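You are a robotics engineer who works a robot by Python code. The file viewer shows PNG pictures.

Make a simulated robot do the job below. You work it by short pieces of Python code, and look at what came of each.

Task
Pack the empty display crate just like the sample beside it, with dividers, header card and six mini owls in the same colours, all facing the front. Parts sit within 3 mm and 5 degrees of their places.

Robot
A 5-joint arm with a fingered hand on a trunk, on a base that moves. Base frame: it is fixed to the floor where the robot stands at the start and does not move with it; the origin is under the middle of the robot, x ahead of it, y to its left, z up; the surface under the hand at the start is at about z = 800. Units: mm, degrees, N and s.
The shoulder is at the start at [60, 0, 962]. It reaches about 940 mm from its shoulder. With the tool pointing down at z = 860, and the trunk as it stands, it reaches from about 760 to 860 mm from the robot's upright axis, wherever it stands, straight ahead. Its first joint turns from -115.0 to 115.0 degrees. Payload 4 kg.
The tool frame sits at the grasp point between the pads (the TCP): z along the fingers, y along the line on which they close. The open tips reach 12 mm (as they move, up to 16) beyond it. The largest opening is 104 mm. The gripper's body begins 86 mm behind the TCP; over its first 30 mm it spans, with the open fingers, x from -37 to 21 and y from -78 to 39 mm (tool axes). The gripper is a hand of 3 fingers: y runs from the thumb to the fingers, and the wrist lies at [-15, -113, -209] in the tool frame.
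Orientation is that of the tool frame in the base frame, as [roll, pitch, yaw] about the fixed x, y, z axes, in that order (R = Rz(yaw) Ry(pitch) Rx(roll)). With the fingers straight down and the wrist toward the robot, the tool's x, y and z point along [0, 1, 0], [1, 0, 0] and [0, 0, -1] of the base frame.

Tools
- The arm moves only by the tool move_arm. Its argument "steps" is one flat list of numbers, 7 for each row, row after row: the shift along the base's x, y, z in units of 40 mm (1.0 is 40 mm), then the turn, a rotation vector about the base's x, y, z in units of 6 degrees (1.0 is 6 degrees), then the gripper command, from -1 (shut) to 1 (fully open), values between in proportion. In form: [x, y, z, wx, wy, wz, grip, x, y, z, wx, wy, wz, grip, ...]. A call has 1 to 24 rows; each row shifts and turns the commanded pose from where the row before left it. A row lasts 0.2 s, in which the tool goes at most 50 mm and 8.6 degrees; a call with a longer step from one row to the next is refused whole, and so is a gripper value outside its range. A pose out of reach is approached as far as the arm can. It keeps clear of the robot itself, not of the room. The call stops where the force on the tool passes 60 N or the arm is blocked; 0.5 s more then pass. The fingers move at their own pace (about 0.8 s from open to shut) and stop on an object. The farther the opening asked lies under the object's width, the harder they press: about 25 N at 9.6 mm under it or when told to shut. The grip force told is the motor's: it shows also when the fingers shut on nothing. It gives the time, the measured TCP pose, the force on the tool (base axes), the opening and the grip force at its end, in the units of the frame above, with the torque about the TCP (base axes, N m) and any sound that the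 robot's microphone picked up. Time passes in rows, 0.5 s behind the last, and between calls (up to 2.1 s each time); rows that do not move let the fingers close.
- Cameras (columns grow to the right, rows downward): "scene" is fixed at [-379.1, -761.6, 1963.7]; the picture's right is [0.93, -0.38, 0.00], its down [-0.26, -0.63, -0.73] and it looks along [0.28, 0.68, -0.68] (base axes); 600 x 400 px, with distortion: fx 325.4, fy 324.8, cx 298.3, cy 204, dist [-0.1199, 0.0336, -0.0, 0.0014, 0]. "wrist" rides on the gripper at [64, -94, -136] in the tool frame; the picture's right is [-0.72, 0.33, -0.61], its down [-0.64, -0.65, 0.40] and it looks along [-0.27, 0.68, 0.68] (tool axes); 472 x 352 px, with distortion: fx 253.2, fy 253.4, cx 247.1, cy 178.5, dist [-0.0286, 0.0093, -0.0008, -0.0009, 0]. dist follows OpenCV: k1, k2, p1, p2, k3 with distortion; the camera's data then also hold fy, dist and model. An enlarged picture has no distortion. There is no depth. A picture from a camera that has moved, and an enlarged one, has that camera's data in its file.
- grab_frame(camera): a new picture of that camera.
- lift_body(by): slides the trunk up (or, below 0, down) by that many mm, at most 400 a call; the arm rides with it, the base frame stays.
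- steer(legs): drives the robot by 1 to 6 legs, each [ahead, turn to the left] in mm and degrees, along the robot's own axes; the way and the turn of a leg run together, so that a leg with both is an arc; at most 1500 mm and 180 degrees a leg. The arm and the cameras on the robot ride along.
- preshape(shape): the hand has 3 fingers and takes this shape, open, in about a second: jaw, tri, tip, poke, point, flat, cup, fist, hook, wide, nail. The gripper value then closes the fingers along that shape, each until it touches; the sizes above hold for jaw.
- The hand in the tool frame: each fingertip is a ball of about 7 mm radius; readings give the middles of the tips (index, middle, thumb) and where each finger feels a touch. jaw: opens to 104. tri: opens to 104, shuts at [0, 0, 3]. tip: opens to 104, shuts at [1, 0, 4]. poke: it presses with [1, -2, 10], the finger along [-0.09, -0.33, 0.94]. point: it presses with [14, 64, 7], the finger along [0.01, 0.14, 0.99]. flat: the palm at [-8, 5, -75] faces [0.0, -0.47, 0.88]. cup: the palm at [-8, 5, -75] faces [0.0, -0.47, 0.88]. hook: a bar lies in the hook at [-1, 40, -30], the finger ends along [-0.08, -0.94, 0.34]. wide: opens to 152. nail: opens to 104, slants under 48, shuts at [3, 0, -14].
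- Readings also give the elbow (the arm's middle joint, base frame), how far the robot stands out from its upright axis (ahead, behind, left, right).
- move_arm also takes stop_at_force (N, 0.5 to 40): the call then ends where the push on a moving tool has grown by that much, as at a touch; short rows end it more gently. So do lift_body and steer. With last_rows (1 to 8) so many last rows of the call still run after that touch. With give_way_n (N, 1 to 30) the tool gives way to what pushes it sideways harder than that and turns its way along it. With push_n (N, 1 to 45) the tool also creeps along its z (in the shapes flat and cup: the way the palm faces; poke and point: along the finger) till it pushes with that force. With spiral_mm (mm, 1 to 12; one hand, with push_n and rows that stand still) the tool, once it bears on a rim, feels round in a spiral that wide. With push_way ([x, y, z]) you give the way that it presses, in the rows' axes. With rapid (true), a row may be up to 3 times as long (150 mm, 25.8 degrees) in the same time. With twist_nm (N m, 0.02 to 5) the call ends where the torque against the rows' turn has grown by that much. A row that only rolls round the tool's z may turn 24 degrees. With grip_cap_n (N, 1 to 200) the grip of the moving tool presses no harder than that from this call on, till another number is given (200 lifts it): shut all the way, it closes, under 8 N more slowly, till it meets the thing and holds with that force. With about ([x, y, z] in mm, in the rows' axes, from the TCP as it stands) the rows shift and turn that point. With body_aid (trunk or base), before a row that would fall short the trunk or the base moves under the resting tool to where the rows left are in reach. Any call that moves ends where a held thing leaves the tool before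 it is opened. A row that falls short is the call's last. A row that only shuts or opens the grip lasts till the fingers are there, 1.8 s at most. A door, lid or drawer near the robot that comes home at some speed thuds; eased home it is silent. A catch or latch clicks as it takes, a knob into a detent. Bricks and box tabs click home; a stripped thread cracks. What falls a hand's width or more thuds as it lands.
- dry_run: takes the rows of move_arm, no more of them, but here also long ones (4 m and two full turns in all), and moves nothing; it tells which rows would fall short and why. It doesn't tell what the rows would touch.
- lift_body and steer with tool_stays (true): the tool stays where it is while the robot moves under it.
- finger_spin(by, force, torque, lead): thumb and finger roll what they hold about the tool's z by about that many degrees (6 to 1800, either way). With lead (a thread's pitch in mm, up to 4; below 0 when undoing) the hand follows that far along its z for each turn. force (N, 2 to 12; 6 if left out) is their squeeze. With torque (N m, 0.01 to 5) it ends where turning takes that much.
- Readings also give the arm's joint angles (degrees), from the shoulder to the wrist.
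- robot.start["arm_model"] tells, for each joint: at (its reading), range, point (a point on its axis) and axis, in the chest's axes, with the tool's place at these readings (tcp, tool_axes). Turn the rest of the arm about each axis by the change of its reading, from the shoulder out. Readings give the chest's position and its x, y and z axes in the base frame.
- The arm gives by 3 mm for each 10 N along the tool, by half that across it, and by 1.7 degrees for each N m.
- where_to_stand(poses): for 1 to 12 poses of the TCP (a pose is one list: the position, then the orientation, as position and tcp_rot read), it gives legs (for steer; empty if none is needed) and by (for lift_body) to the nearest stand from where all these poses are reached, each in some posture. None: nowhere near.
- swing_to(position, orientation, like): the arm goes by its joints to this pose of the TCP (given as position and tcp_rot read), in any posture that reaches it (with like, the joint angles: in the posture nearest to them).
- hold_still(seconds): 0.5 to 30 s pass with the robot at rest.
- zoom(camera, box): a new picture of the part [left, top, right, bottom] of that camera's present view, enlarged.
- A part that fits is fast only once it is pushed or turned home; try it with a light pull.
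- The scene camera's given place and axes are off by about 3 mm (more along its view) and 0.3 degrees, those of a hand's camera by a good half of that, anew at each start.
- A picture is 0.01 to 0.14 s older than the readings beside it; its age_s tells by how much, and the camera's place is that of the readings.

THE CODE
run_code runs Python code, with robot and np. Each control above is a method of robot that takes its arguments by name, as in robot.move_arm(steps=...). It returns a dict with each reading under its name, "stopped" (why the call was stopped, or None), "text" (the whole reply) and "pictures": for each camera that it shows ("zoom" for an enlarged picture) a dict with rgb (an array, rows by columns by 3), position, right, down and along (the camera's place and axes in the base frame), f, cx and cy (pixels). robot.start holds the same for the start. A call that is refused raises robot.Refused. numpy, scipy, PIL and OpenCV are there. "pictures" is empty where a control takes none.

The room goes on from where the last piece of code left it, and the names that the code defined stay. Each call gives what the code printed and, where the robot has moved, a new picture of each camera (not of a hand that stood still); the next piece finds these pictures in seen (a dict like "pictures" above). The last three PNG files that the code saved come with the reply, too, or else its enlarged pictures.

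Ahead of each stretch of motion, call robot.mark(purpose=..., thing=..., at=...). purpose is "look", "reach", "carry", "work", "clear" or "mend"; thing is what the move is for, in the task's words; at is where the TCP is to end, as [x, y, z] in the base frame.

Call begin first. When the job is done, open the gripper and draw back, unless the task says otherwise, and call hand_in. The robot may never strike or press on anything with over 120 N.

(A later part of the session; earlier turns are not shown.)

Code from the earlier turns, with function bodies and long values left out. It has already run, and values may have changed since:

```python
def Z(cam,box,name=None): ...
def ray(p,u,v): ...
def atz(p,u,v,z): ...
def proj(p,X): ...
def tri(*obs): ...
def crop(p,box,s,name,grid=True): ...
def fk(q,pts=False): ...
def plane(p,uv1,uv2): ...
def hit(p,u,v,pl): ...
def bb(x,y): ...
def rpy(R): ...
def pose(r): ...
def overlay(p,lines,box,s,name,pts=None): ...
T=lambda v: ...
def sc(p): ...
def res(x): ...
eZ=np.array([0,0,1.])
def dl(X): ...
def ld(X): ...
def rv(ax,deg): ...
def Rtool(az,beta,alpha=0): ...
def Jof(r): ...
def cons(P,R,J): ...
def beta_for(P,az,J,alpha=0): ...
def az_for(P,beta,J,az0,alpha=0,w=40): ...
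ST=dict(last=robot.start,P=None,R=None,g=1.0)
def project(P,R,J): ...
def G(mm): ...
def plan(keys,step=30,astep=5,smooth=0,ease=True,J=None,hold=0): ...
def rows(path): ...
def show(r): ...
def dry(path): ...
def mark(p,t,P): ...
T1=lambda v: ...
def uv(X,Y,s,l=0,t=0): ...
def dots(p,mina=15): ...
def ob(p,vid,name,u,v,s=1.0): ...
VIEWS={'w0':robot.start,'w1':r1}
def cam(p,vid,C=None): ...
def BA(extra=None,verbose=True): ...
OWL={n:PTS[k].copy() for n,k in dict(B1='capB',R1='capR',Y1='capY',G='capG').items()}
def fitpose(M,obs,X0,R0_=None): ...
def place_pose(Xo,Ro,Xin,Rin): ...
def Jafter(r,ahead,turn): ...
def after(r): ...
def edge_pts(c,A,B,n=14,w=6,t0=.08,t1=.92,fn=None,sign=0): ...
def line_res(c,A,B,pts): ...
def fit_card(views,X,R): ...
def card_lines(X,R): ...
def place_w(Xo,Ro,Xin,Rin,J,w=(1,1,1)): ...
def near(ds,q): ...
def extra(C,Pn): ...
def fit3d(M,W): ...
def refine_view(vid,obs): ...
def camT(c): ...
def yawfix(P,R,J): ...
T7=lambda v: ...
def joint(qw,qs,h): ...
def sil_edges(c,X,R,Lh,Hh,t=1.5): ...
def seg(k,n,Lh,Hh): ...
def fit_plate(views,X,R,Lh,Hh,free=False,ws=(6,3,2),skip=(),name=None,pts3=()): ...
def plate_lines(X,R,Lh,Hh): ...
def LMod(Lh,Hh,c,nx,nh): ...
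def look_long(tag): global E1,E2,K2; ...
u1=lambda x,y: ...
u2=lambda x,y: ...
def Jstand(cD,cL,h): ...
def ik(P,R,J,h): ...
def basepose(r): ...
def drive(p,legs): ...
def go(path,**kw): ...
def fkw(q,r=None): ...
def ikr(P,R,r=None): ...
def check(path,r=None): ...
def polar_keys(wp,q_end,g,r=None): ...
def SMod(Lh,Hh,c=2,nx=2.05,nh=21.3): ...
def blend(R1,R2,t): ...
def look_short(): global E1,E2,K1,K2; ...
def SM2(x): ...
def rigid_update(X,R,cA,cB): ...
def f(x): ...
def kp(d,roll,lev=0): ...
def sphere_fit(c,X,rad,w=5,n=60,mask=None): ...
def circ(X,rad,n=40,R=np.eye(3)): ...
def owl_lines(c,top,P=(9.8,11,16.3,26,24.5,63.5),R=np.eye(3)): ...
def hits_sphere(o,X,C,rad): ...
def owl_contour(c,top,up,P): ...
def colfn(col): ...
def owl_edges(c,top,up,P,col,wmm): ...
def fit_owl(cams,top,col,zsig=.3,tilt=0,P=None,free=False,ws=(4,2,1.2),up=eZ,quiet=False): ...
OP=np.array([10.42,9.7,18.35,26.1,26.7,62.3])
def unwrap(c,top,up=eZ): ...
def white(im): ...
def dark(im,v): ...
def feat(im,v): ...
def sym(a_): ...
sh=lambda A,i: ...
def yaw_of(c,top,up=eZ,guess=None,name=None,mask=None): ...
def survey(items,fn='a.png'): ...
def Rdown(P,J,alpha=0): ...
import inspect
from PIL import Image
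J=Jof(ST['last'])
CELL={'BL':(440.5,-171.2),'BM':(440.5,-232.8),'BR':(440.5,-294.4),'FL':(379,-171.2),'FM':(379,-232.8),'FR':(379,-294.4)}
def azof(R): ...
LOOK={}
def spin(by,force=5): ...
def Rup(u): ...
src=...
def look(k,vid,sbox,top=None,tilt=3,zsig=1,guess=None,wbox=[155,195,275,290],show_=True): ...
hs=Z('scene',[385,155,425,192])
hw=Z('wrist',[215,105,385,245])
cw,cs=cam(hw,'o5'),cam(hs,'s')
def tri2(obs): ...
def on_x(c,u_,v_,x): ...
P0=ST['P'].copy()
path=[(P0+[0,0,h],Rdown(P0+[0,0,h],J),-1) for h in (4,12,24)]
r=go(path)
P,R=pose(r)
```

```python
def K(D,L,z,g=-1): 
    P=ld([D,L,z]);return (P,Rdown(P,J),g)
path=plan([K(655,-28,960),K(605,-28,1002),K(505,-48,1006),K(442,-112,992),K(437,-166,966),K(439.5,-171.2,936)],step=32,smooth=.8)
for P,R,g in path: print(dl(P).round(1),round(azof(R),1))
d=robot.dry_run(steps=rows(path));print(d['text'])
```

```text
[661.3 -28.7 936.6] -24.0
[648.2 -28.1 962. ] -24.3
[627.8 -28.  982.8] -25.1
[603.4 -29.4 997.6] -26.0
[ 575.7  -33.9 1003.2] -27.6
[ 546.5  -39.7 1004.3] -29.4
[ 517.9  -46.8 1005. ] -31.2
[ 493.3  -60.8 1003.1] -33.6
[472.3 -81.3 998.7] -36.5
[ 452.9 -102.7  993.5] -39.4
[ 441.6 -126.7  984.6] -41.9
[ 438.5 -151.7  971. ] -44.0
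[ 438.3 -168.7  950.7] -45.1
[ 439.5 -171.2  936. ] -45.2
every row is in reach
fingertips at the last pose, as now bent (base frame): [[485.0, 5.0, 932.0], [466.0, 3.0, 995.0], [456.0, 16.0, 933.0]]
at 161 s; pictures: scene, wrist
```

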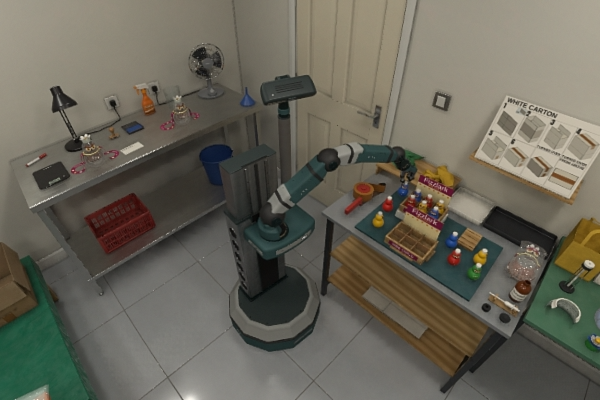

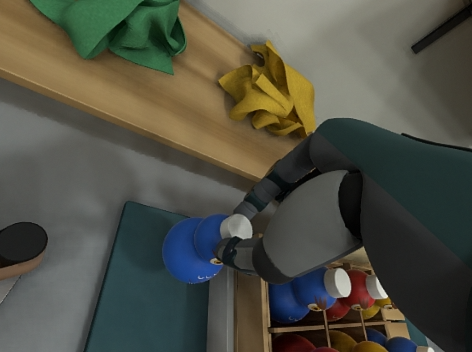

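```python
r=go(path)
P,R=pose(r)
t,u,ys=look('B2','o7',[395,195,440,240],top=P+R@np.array([0.8,0,-2]))
```

```text
t 164.0 stop: None DLz [ 438.9 -170.1  937.9] az -45.0 beta -0.0 alpha 0.1 F [ 0.8 -0.3 -1.2] Tq [0.02, 0.03, -0.02] w 14.9 gf 5.9
   err [-0.6  1.1  1.9] [-0.1 -0.1  0.1] tips [[0.8, 15.1, 3.8], [-7.7, -2.3, -58.9], [1.4, -16.4, 3.6]] q [-49.4, 21.1, 0.0, 94.2, 0.0, 27.7, -0.1]
   > touch: [[1.5, 9.9, 2.9], -, [1.1, -10.1, 2.8]]
   > joints allow a turn about the tool's z of: [0.0, 0.0]
   > stops so far: 1
n [60, 70] med 1.26 top [ 439.1 -169.5  941.3] tilt [ 0.3 -1.2]
in tool [ 0.6 -0.3 -3.4] up in tool [-0.6  1.1] bottom [ 438.7 -167.7  855.3]
facing wrist, scene [(177.2, 0.38), (176.5, 0.53)]
at 164 s; pictures: scene, wrist, a.png, b.png, c.png
```

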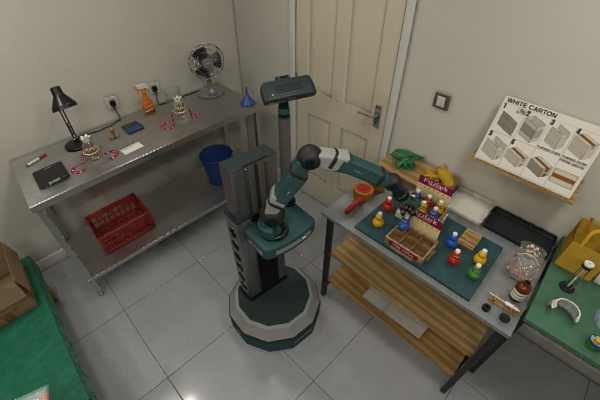

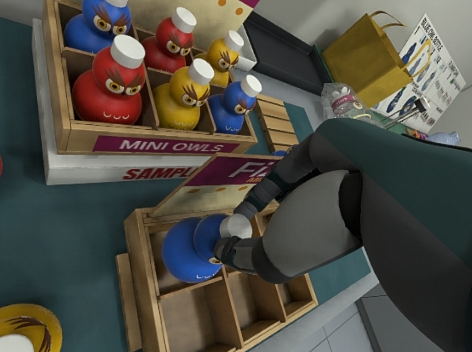

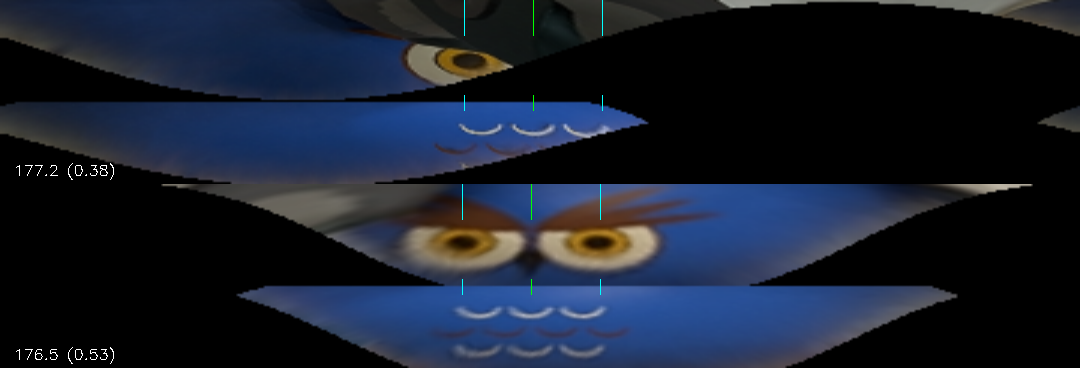

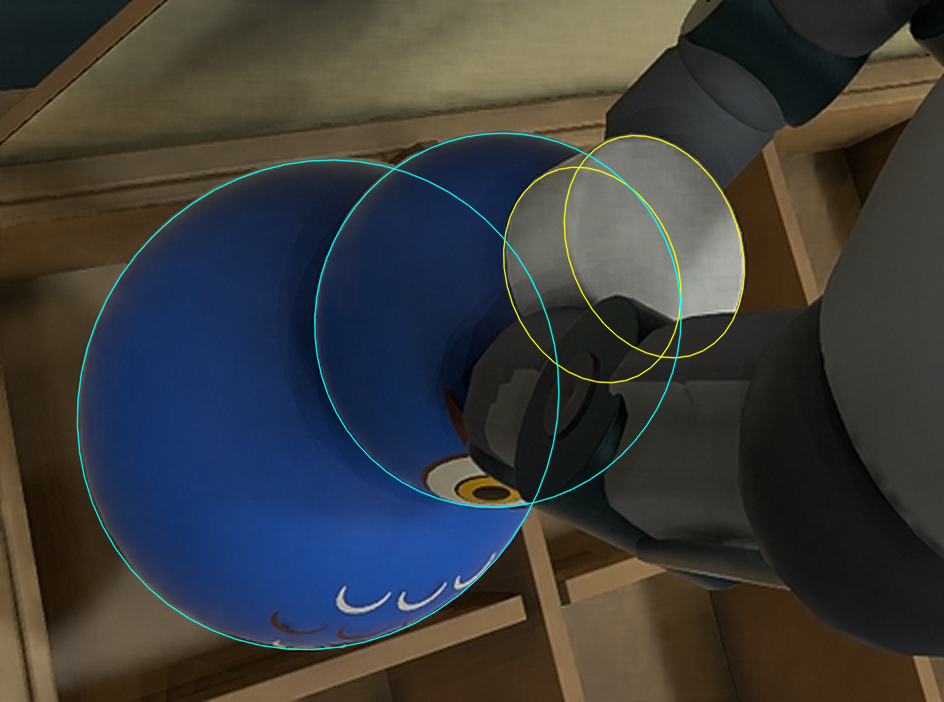

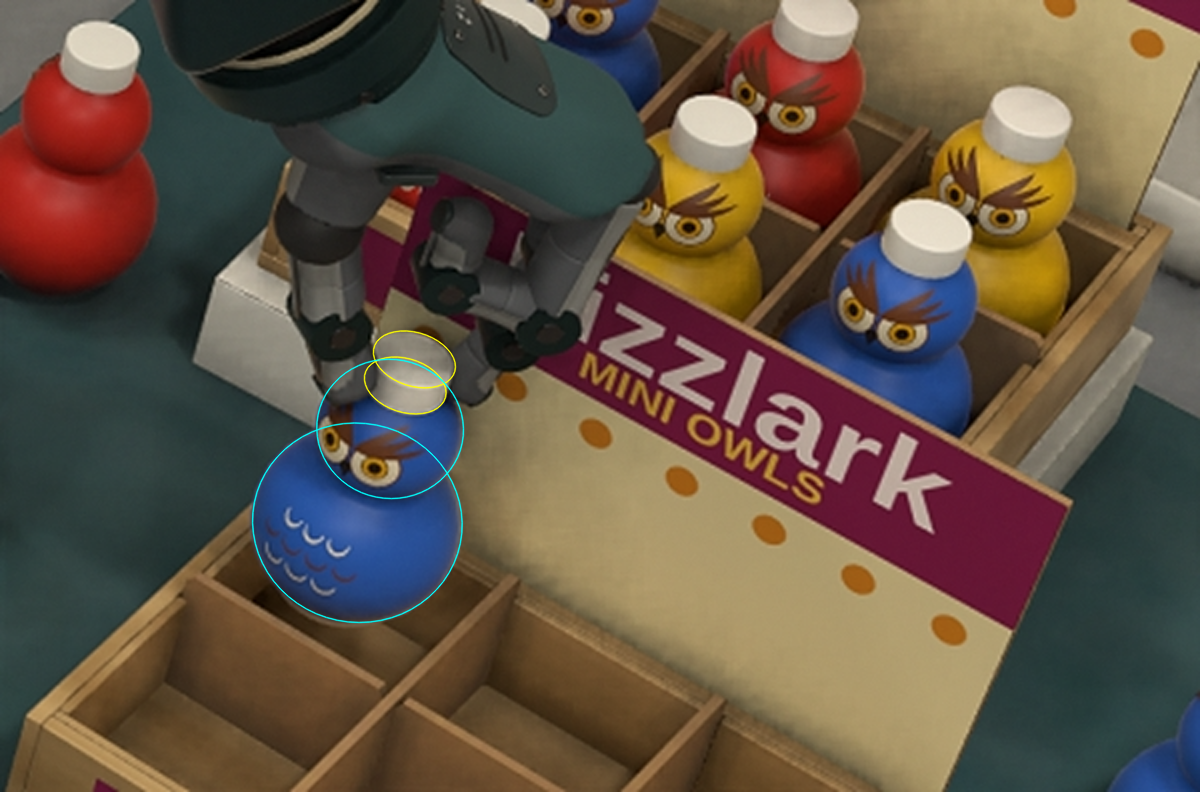

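```python
def crate_lines(z=861.5):
    Ls=[]
    for D in (408.55,411.05): Ls.append(np.array([ld([D,-141.7,z]),ld([D,-323.9,z])]))
    for L in (-202.1,-263.5):
        for s in (-1.25,1.25): Ls.append(np.array([ld([349.6,L+s,z]),ld([470,L+s,z])]))
    for zz,col in ((852.1,(0,255,0)),(819.6,(255,0,255))):
        Ls.append((np.array([ld([349.6,-141.7,zz]),ld([470,-141.7,zz]),ld([470,-323.9,zz]),ld([349.6,-323.9,zz]),ld([349.6,-141.7,zz])]),col))
    return Ls
zw=Z('wrist',[120,195,330,352]);cw=cam(zw,'o7')
overlay(cw,crate_lines(),[0,0,472,zw['rgb'].shape[0]],3,'b.png')
zs=Z('scene',[382,212,440,262]);cs=cam(zs,'s')
overlay(cs,crate_lines(),[0,0,zs['rgb'].shape[1],zs['rgb'].shape[0]],3,'c.png')
zsm=Z('wrist',[50,0,270,164]);csm=cam(zsm,'o7')
zss=Z('scene',[402,185,452,225]);css=cam(zss,'s')
pics=[]
for nm,col,D,L in [('FL','R',572,-126),('FM','Y',572,-187),('FR','B',572,-249),('BM','R',633,-187),('BR','Y',633,-249)]:
    t0=ld([D,L,941.5])
    print(nm,proj(csm,t0).round(),proj(css,t0).round())
Image.fromarray(zsm['rgb']).resize((944,702)).save('a.png')
```

```text
FL [[202. 121.]] [[166. 123.]]
FM [[352. 168.]] [[278. 182.]]
FR [[456. 201.]] [[397. 244.]]
BM [[319.  59.]] [[340. 123.]]
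BR [[421. 106.]] [[459. 183.]]
at 164 s; pictures: b.png, c.png, a.png
```

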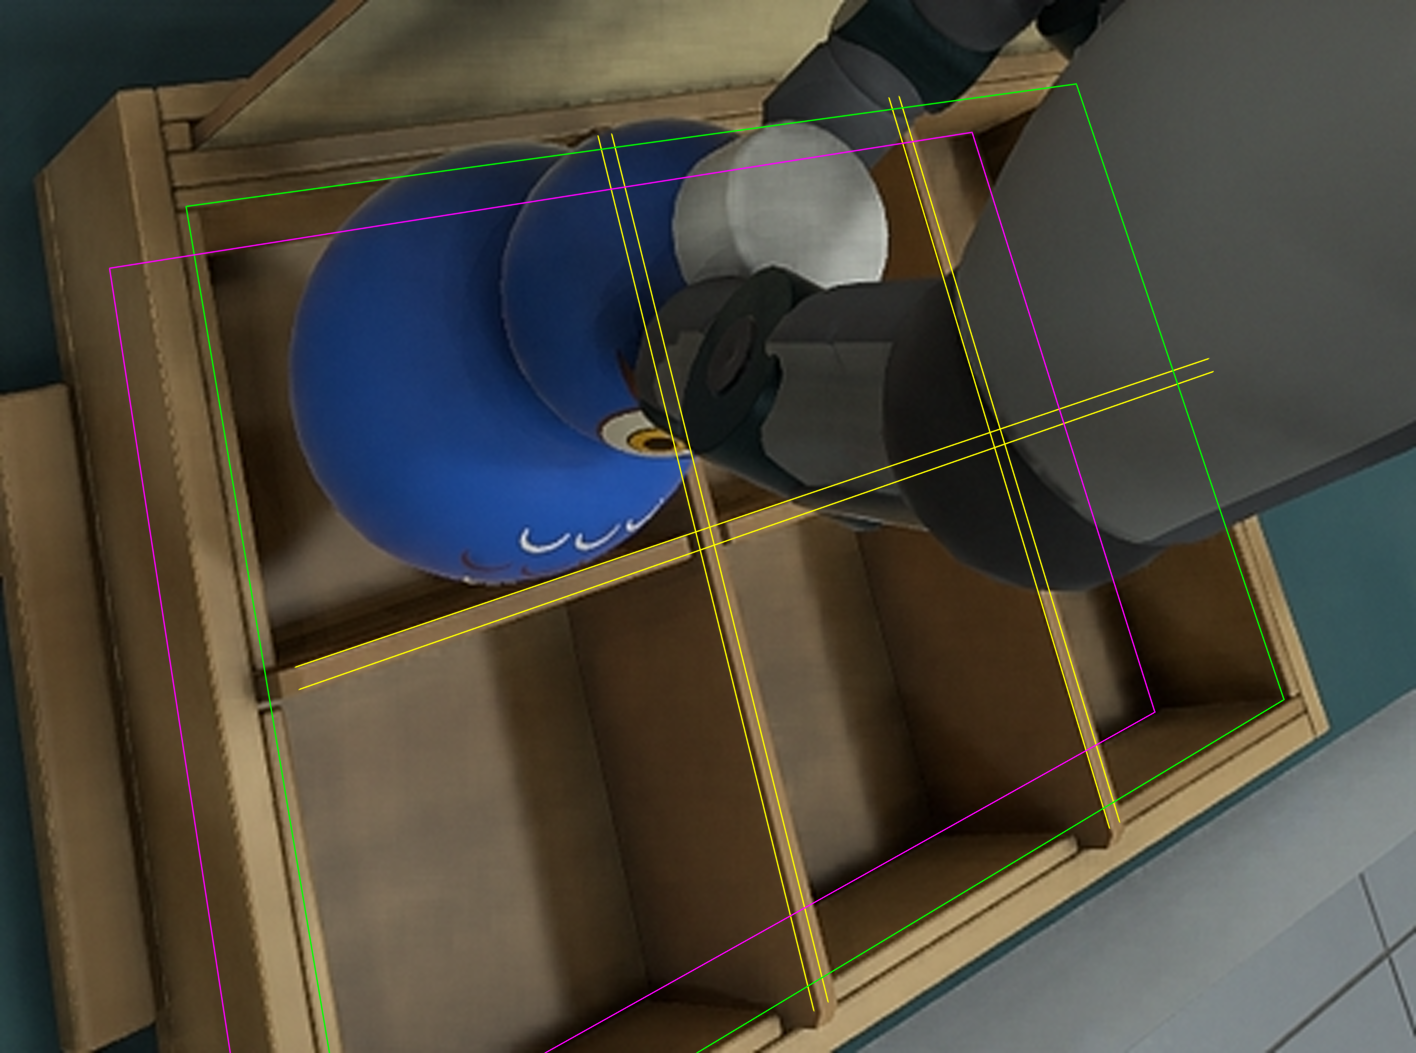

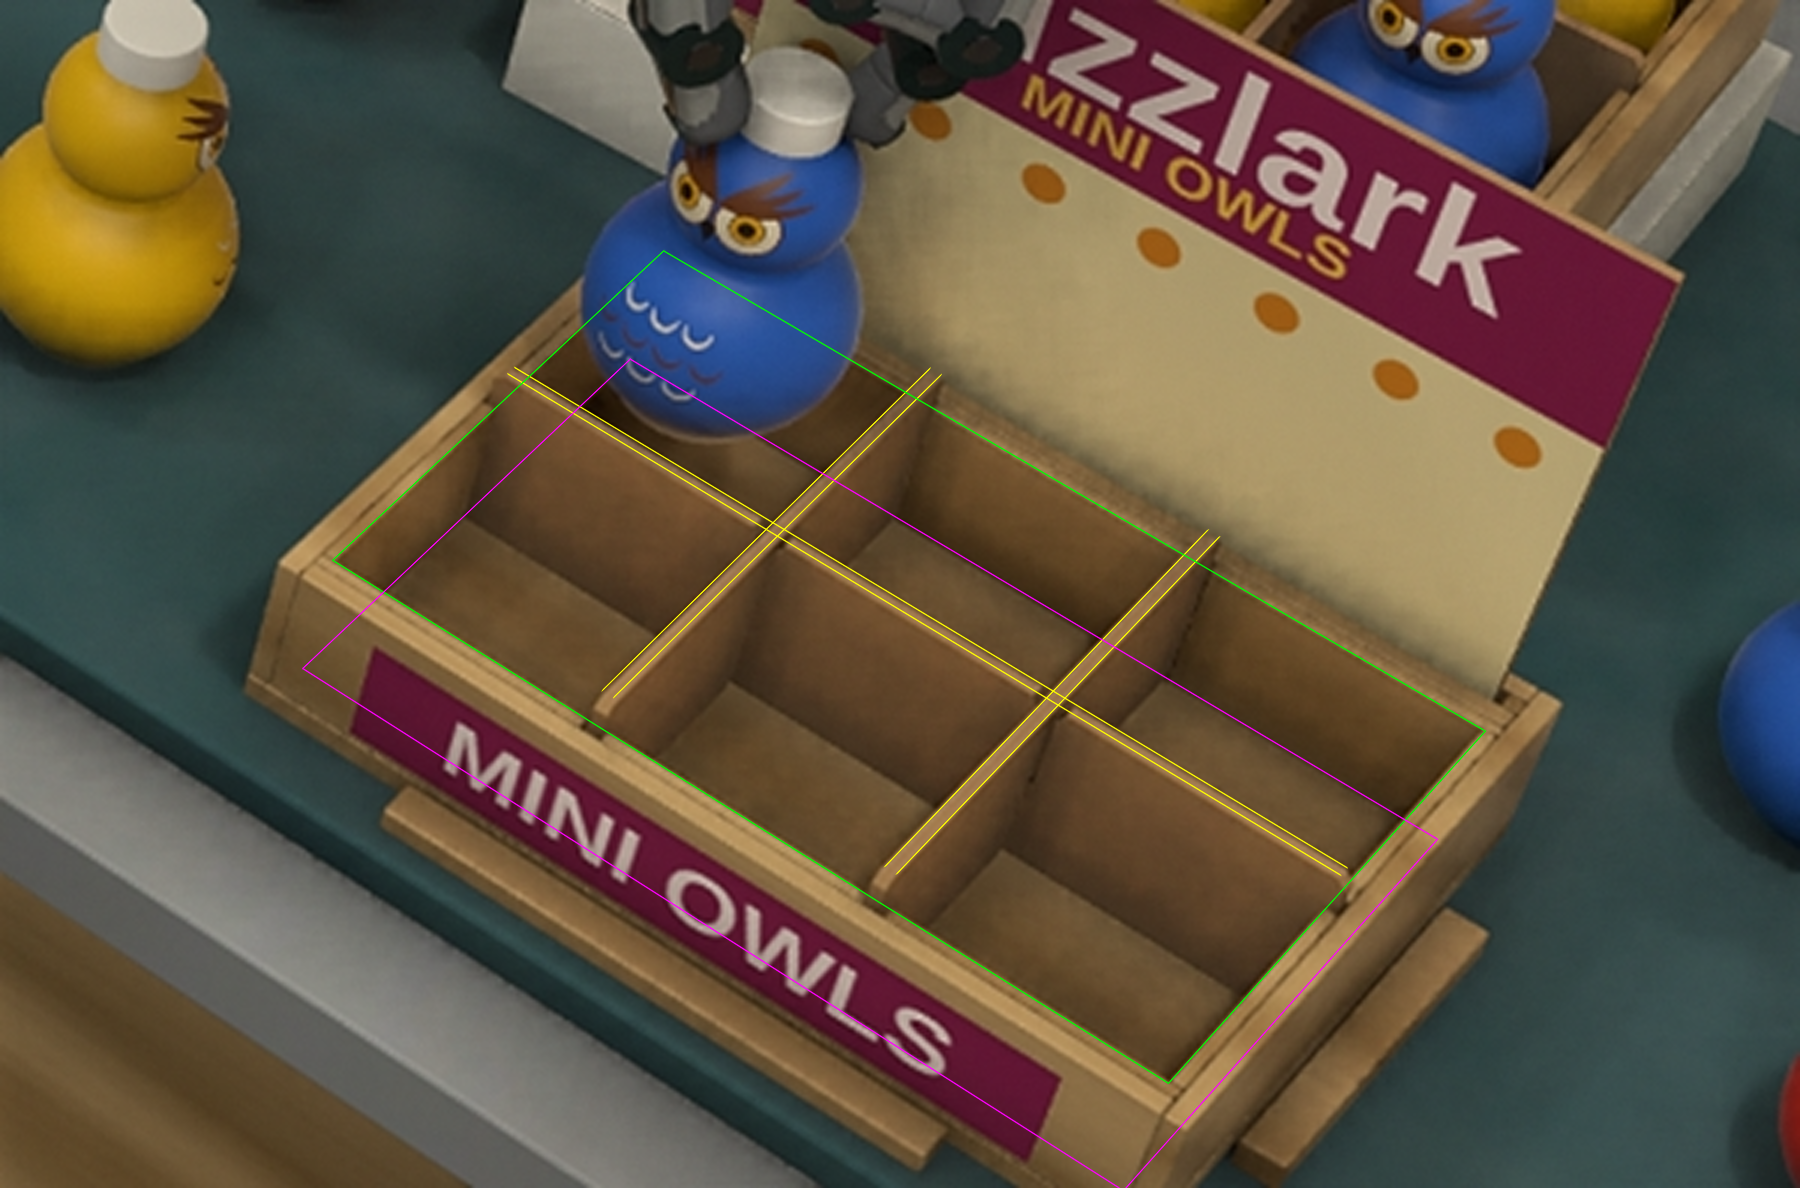

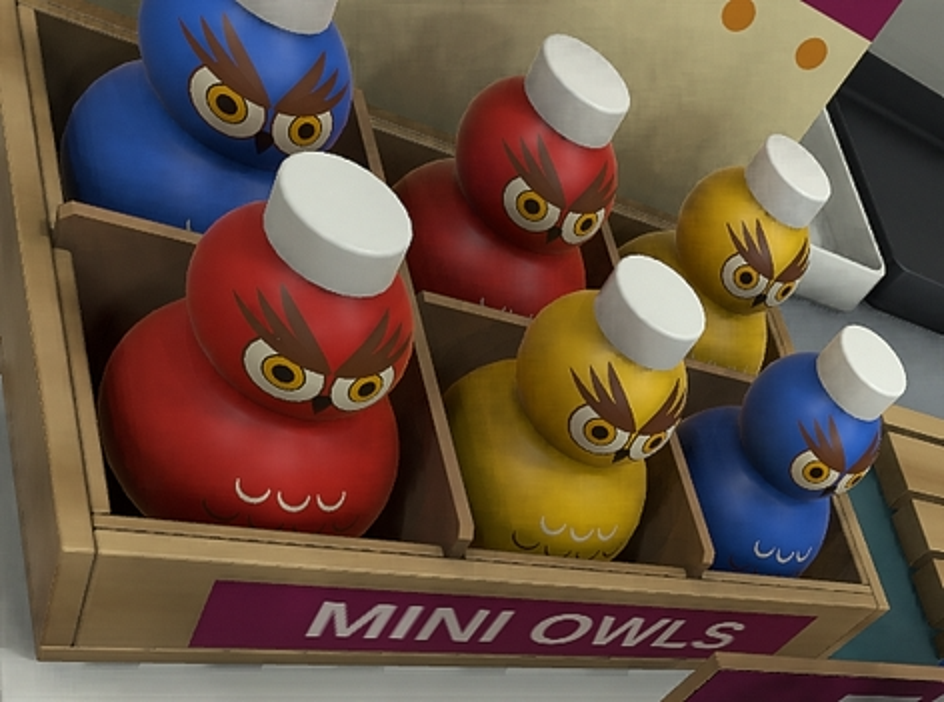

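```python
CELL={k:(D,L) for k,(D,L) in zip(['BL','BM','BR','FL','FM','FR'],[(440.3,-171.9),(440.3,-233.4),(440.3,-294.9),(378.9,-171.9),(378.9,-233.4),(378.9,-294.9)])}
def set_pose(t,u,face,cell,dyaw=None,dalpha=0,z=819.6):
    "tool pose (from the commanded one) that stands the measured owl in the cell"
    P,R=ST['P'],ST['R'];b=t-86*u;tgt=ld([*cell,z])
    dyaw=180-face if dyaw is None else dyaw
    def mk(x):
        dR=rv(eZ,dyaw)@rv(R[:,1],x)@rv(R[:,0],dalpha);return tgt+dR@(P-b),dR@R,dR
    from scipy.optimize import brentq
    x=brentq(lambda x:cons(*mk(x)[:2],J),-15,15)
    Pn,Rn,dR=mk(x)
    print('yaw',round(dyaw,1),'lean about y',round(x,2),'owl tilt after',np.degrees(dl(dR@u)[:2]).round(1),'TCP',dl(Pn).round(1),'knuckle D',dl(Pn+Rn@np.array([10,30,-66]))[0].round(1)+9, dl(Pn+Rn@np.array([16.5,34.5,-40]))[0].round(1))
    return Pn,Rn
t,u=LOOK['t'],LOOK['u']
for dy in (0,1,2,3): set_pose(t,u,176.8,CELL['BL'],dy)
tw,uw=fit_owl([LOOK['cw']],t,'B',zsig=3,tilt=3);print(dl(tw-86*uw))
ts,us=fit_owl([LOOK['cs']],t,'B',zsig=.3,tilt=3);print(dl(ts-86*us))
pics=[]
for nm,col,px in [('FL','R',(172,108)),('FM','Y',(330,150)),('FR','B',(436,182)),('BM','R',(295,42)),('BR','Y',(399,86))]:
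    t0=atz(csm,*px,941.5)
    tt,uu=fit_owl([csm],t0,col,ws=(6,4,2,1.2));y,s_,p=yaw_of(csm,tt,name=nm);pics.append(p);print(nm,y,s_)
Image.fromarray(np.vstack(pics)).save('a.png')
```

```text
yaw 0 lean about y -0.09 owl tilt after [ 0.4 -1.1] TCP [ 441.2 -175.3  900.3] knuckle D 478.5 477.3
yaw 1 lean about y -0.73 owl tilt after [ 0.8 -0.7] TCP [ 441.9 -174.7  900.3] knuckle D 480.0 478.5
yaw 2 lean about y -1.37 owl tilt after [ 1.3 -0.2] TCP [ 442.6 -174.   900.3] knuckle D 481.4 479.7
yaw 3 lean about y -2.01 owl tilt after [1.7 0.3] TCP [ 443.2 -173.3  900.3] knuckle D 482.7 480.8
n [59] med 0.56 top [ 439.2 -169.6  941.3] tilt [ 0.2 -1.1]
[ 438.9 -167.9  855.3]
n [73] med 0.64 top [ 438.6 -169.3  941.3] tilt [ 0.3 -1.1]
[ 438.  -167.6  855.3]
n [74] med 0.55 top [ 577.  -117.5  941.4] tilt [ 0. -0.]
FL 182.8415688919111 0.8216699612743462
n [61] med 0.29 top [ 579.6 -178.8  941.5] tilt [ 0. -0.]
FM 183.00632661612406 0.709356567749954
n [56] med 0.49 top [ 582.2 -240.1  941.5] tilt [0. 0.]
FR 183.2723225426464 0.5703528169370444
n [55] med 0.85 top [ 641.1 -176.5  941.3] tilt [-0.  0.]
BM 182.56890896407447 0.4348341551339393
n [57] med 0.66 top [ 643.6 -237.9  941.4] tilt [0. 0.]
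BR 182.58636382961532 0.3015263379585684
at 164 s; pictures: a.png
```

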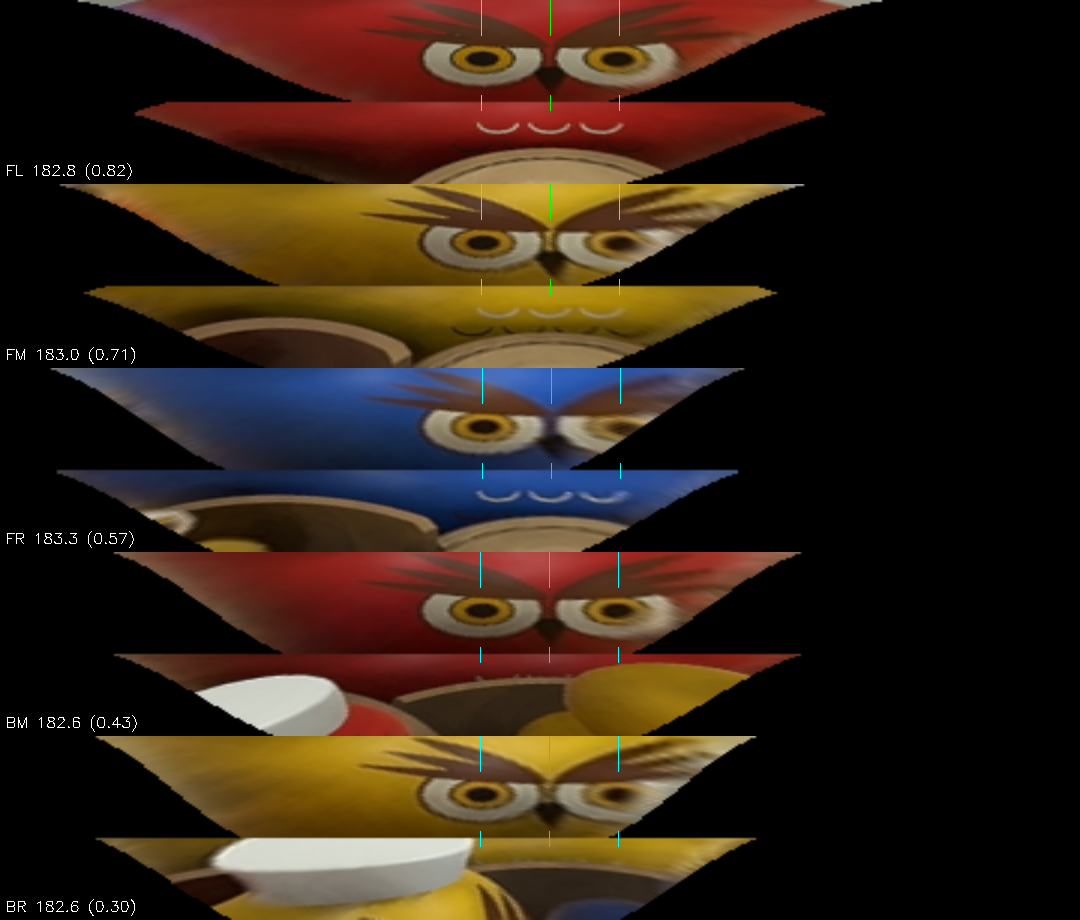

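```python
for da in (-2,2): set_pose(t,u,176.8,CELL['BL'],2.5,da)
```

```text
yaw 2.5 lean about y -1.81 owl tilt after [0.1 1.5] TCP [ 440.9 -171.6  900.4] knuckle D 478.5 477.3
yaw 2.5 lean about y -1.58 owl tilt after [ 2.9 -1.4] TCP [ 444.9 -175.6  900.2] knuckle D 485.6 483.1
at 164 s; pictures: none, as the robot has not moved
```

```python
Pn,Rn=set_pose(t,u,176.8,CELL['BL'],2.5,-2.5)
def lower(Pn,Rn,g=-1):
    h0=ST['P'][2]-Pn[2]
    hs=[h0-4]+[h for h in (h0-11,h0-18,h0-24) if h>7]+[6,3,1,0]
    path=[(Pn+[0,0,h],project(Pn+[0,0,h],Rn,J),g) for h in hs]
    return go(path,stop_at_force=3)
r=lower(Pn,Rn)
P,R=pose(r)
t,u,ys=look('B2','o8',[395,200,440,245],top=P+R@np.array([0.8,0,-3]))
```

```text
yaw 2.5 lean about y -1.84 owl tilt after [-0.3  1.9] TCP [ 440.4 -171.1  900.4] knuckle D 477.6 476.6
t 166.6 stop: stopped in row 8: the force on the tool changed by as much as was asked; the commanded pose now lies on the row's line, as far along as the tool got DLz [ 439.6 -170.3  902.1] az -42.8 beta 1.8 alpha 2.2 F [ 0.5 -0.7  0.9] Tq [0.01, -0.01, -0.01] w 14.9 gf 6.0
   err [-0.9  0.8  1.7] [ 0.2  0.2 -0.2] tips [[0.8, 15.1, 3.8], [-7.7, -2.3, -58.9], [1.4, -16.4, 3.6]] q [-49.6, 22.5, 0.0, 98.9, 0.0, 19.2, -2.8]
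   > touch: [[0.6, 10.0, 3.5], -, [1.1, -10.4, 3.4]]
   > joints allow a turn about the tool's z of: [0.0, 0.0]
   > stops so far: 1
   > stopped in row 8: the force on the tool changed by as much as was asked; the commanded pose now lies on the row's line, as far along as the tool got
n [43, 51] med 0.49 top [ 440.4 -169.1  905.3] tilt [-0.4  1.7]
in tool [ 1.3 -0.1 -3.3] up in tool [-0.8  0.8] bottom [ 441.  -171.6  819.3]
facing wrist, scene [(179.6, 0.36), (178.8, 0.44)]
at 167 s; pictures: scene, wrist, a.png, b.png, c.png
```

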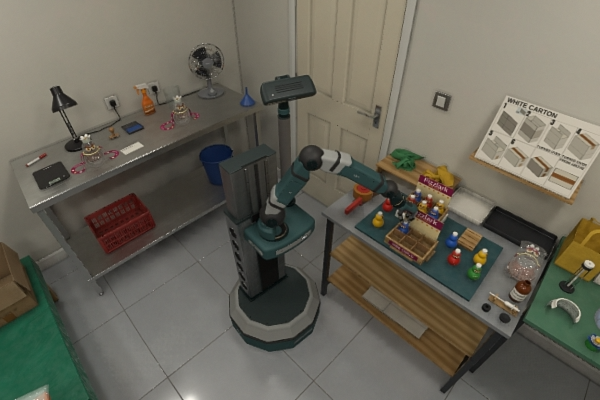

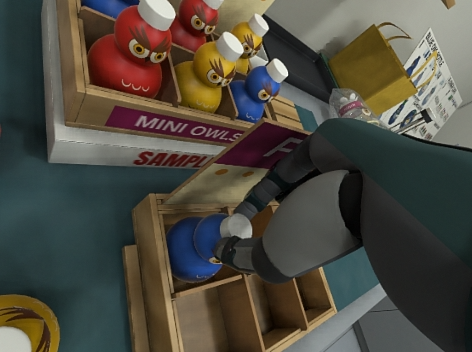

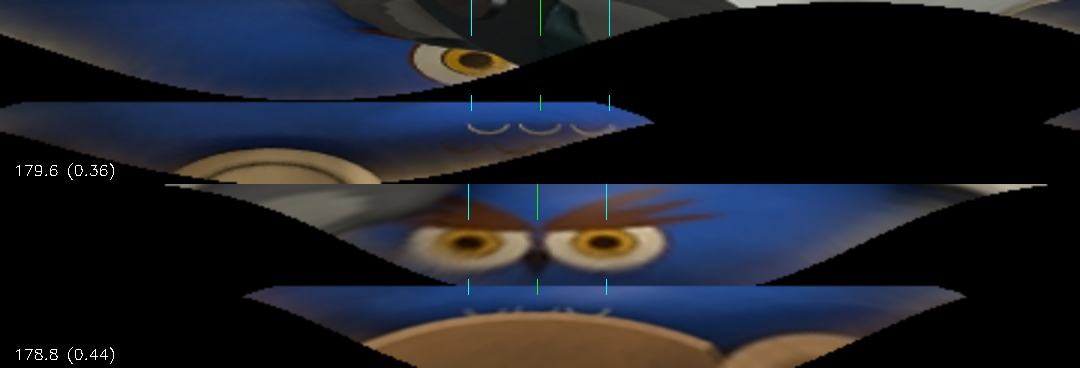

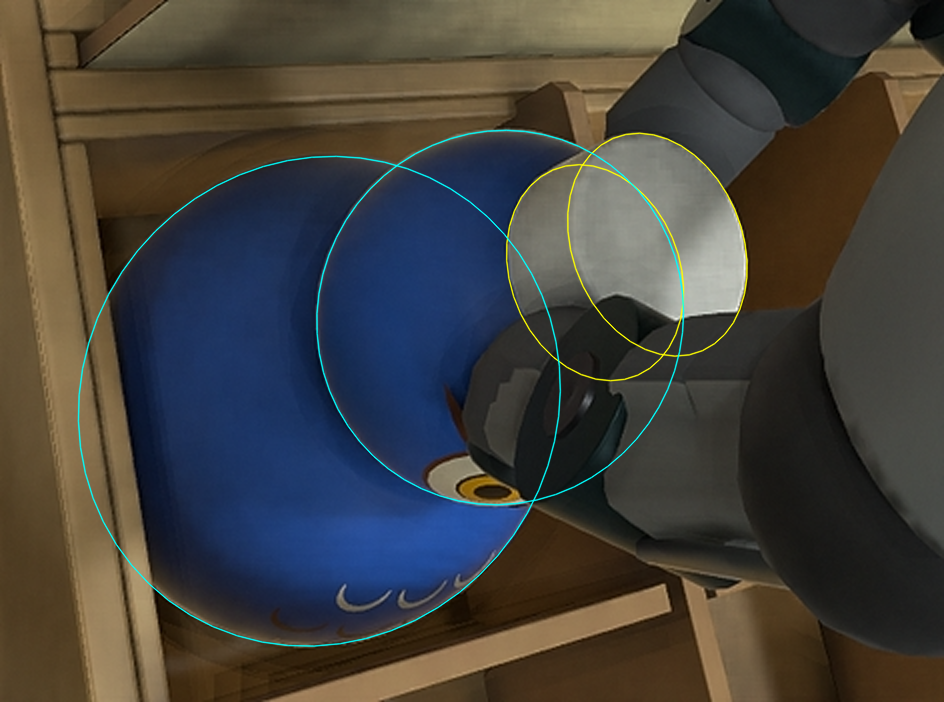

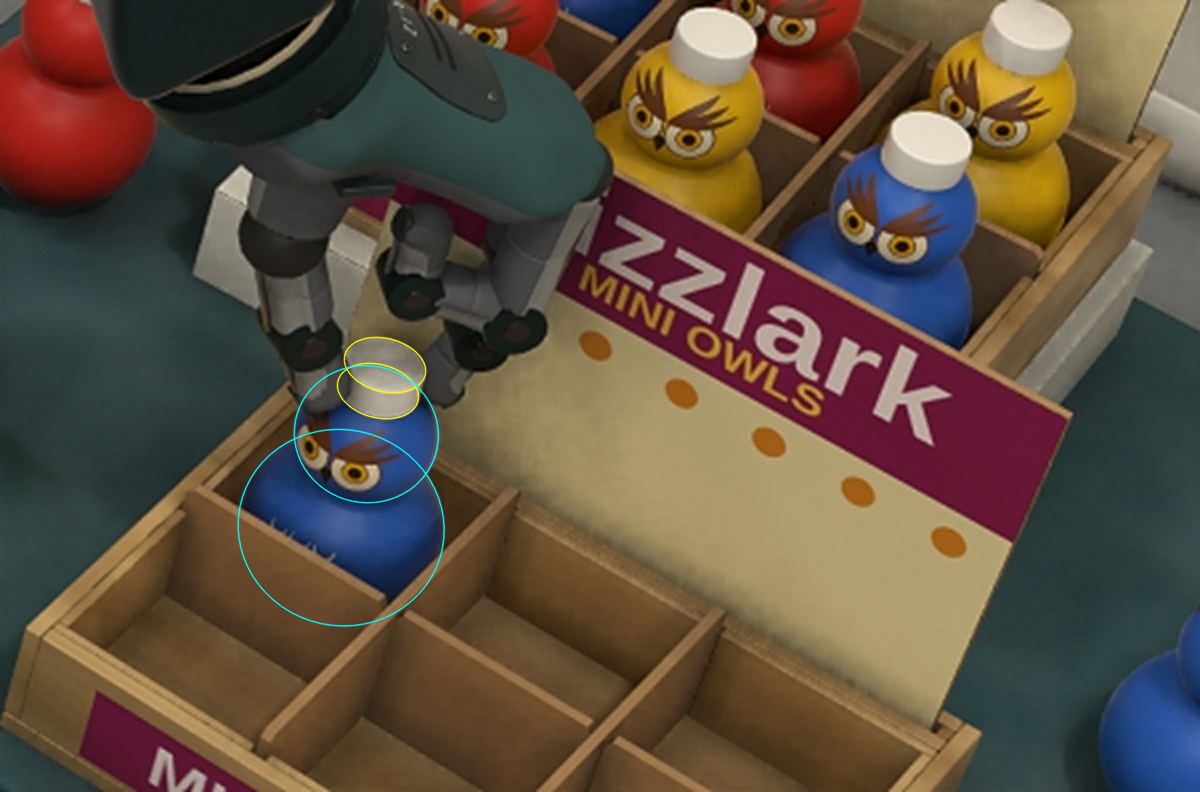

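```python
ST['P']=Pn+[0,0,.8];ST['R']=project(ST['P'],Rn,J)
mark('clear','blue mini owl',ld([430,-165,945]))
r=go([(ST['P'],ST['R'],G(32))])
t,u,ys=look('B2','o9',[395,200,440,245],top=ld([*CELL['BL'],905.6]))
```

```text
t 168.1 stop: None DLz [ 439.6 -170.3  901.6] az -42.8 beta 1.8 alpha 2.2 F [ 0.2 -0.1  0.3] Tq [-0.02, -0.04, 0.01] w 33.5 gf 0.2
   err [-0.9  0.8  0.4] [ 0.2  0.2 -0.2] tips [[-0.3, 22.9, 4.2], [-8.6, -3.8, -47.4], [-0.1, -25.1, 3.3]] q [-49.6, 22.6, 0.0, 99.0, 0.0, 19.1, -2.8]
   > mean force: [0.17, -0.17, 0.59]
   > joints allow a turn about the tool's z of: [0.0, 0.0]
   > stops so far: 1
n [52, 58] med 0.57 top [ 441.3 -170.8  904.9] tilt [0.  0.1]
in tool [ 0.6  1.7 -3.3] up in tool [-1.7  2.2] bottom [ 441.2 -170.9  818.9]
facing wrist, scene [(187.4, 0.25), (180.5, 0.5)]
at 168 s; pictures: scene, wrist, a.png, b.png, c.png
```

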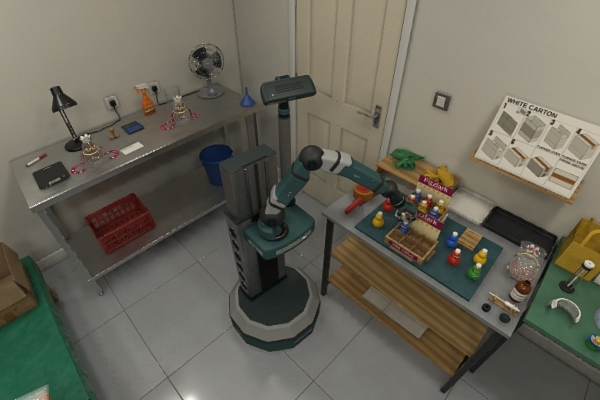

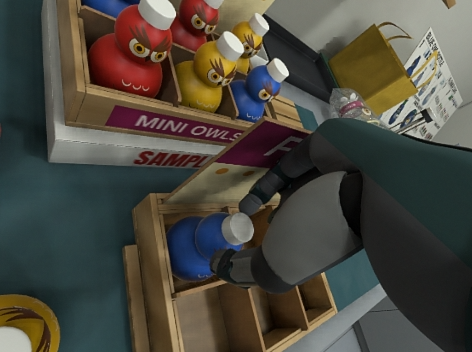

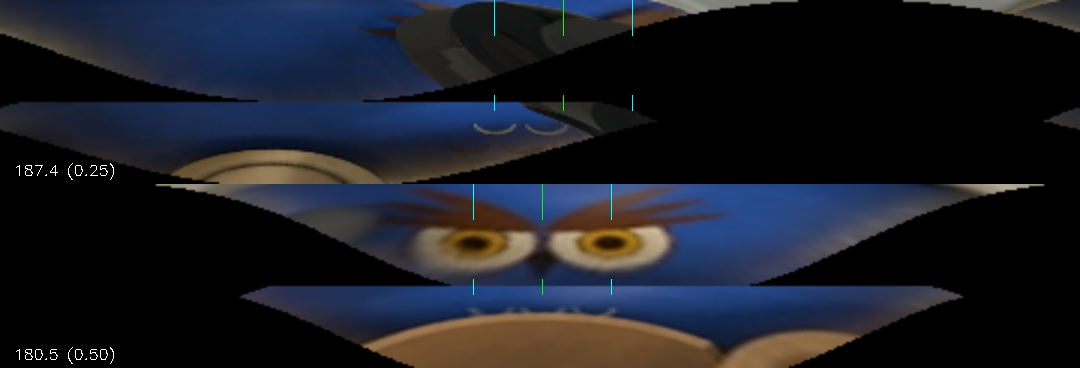

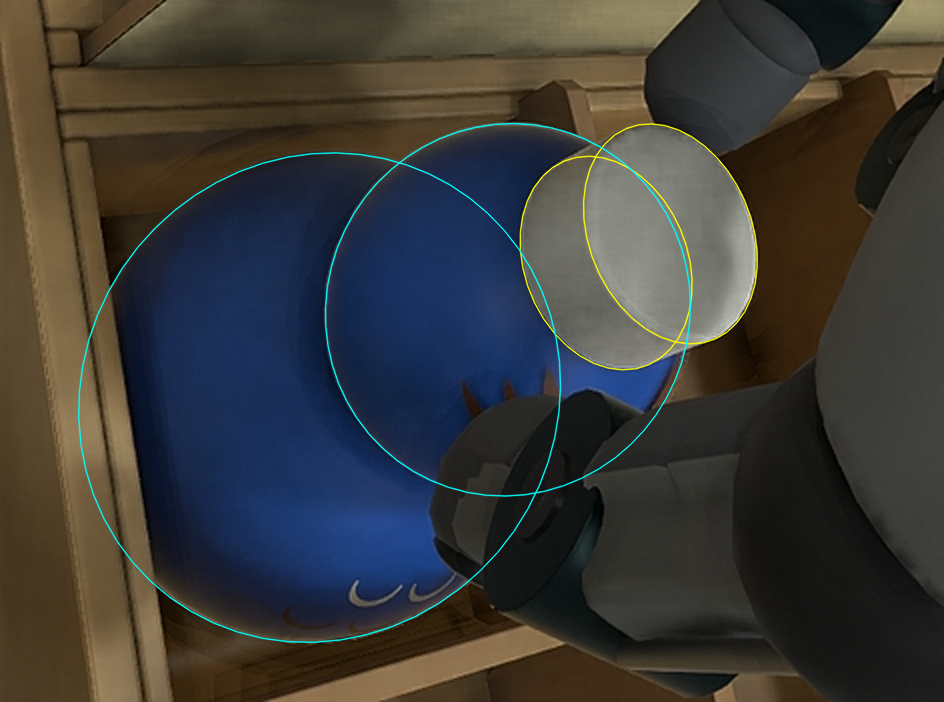

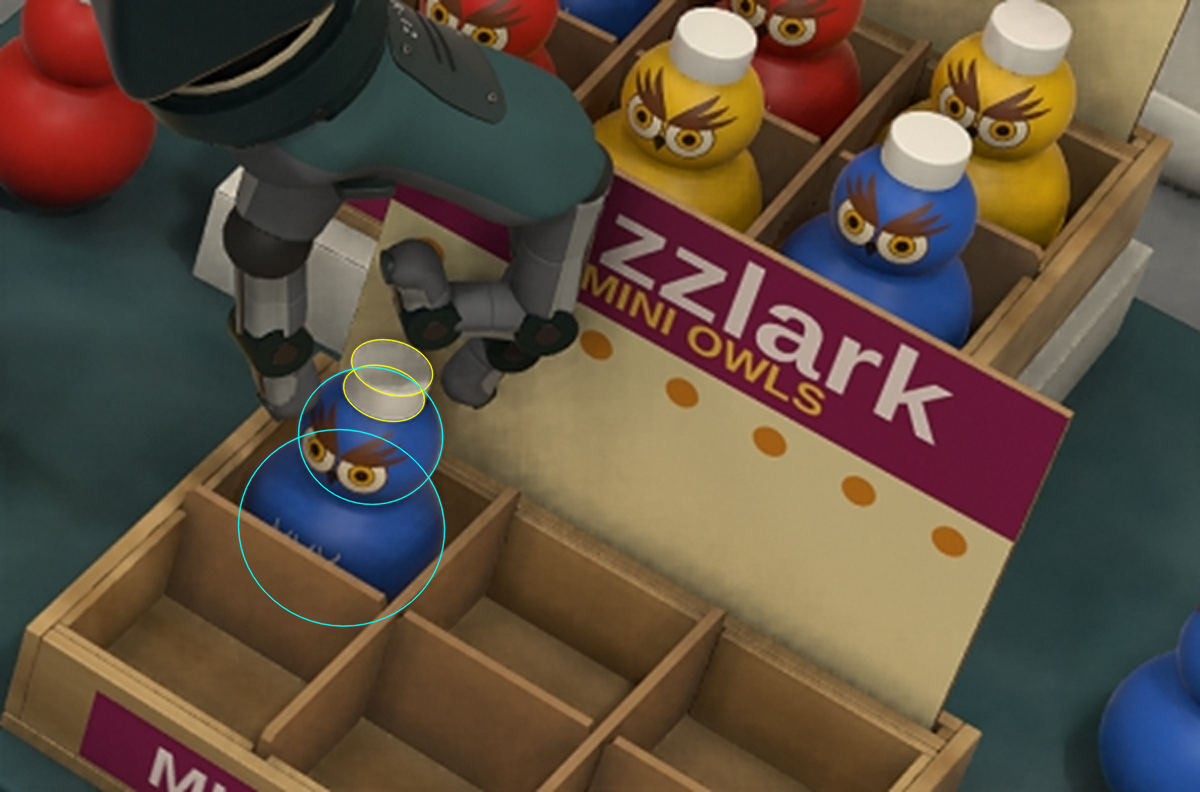

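```python
PLACED={'BL':LOOK['t']}
top=OWL['R2'].copy();print(dl(top))
Pg=np.r_[top[:2],896.6]
P0,R0=ST['P'].copy(),ST['R'].copy()
up1=[(P0+ld([-.3,0,6]),project(P0+ld([-.3,0,6]),R0,J),G(32)),(P0+ld([-1,.5,19]),project(P0+ld([-1,.5,19]),R0,J),G(32))]
def chain(first,keys,**kw):
    sv=(ST['P'],ST['R'],ST['g']);ST['P'],ST['R'],ST['g']=first[-1]
    p=plan(keys,**kw);ST['P'],ST['R'],ST['g']=sv;return first+p
def down(Pg,g,hs=(6,0)): return [(Pg+[0,0,h],Rdown(Pg+[0,0,h],J),g) for h in hs]
D_,L_=dl(Pg)[:2]
path=chain(up1,[K(435,-145,938,G(32)),K(446,-90,946,G(34)),K(505,-32,942,G(38)),K(D_,L_,926,G(38)),K(D_,L_,912,G(38))],step=30,smooth=.6,ease=False)+down(Pg,G(38))
for P,R,g in path: print(dl(P).round(1),round(azof(R),1))
mark('clear','blue mini owl',path[2][0])
mark('reach','red mini owl',Pg)
r=go(path)
t,u,ys=look('R2','o10',[372,183,417,218],tilt=.1)
```

```text
[533.4 -21.4 899. ]
[ 440.1 -171.1  907.2] -42.6
[ 439.4 -170.6  920.2] -42.6
[ 436.7 -147.8  934.3] -43.5
[ 439.5 -122.3  941.3] -41.7
[446.2 -96.4 944.7] -39.3
[461.3 -74.9 945. ] -36.7
[480.8 -55.8 943.6] -34.0
[500.6 -37.5 941.3] -31.3
[521.8 -25.8 931.9] -29.2
[533.4 -21.4 912. ] -28.4
[533.4 -21.4 902.6] -28.3
[533.4 -21.4 896.6] -28.3
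t 171.0 stop: None DLz [534.  -22.9 897.8] az -28.4 beta -0.0 alpha 0.0 F [0.7 0.5 0.3] Tq [0.0, 0.01, 0.03] w 37.4 gf 0.1
   err [ 0.6 -1.5  1.2] [-0. -0. -0.] tips [[0.0, 25.8, 3.6], [-8.2, -4.2, -46.5], [-0.3, -26.1, 3.1]] q [-66.1, 22.4, 0.0, 99.3, 0.0, 21.1, 0.0]
   > joints allow a turn about the tool's z of: [0.0, 0.0]
   > stops so far: 1
n [76, 81] med 0.47 top [533.  -21.9 899.3] tilt [-0.  -0.1]
in tool [ 0.4 -1.4 -1.5] up in tool [-0.1  0. ] bottom [533.1 -21.8 813.3]
facing wrist, scene [(58.1, 0.43), (205.7, 0.05)]
at 171 s; pictures: scene, wrist, a.png, b.png, c.png
```

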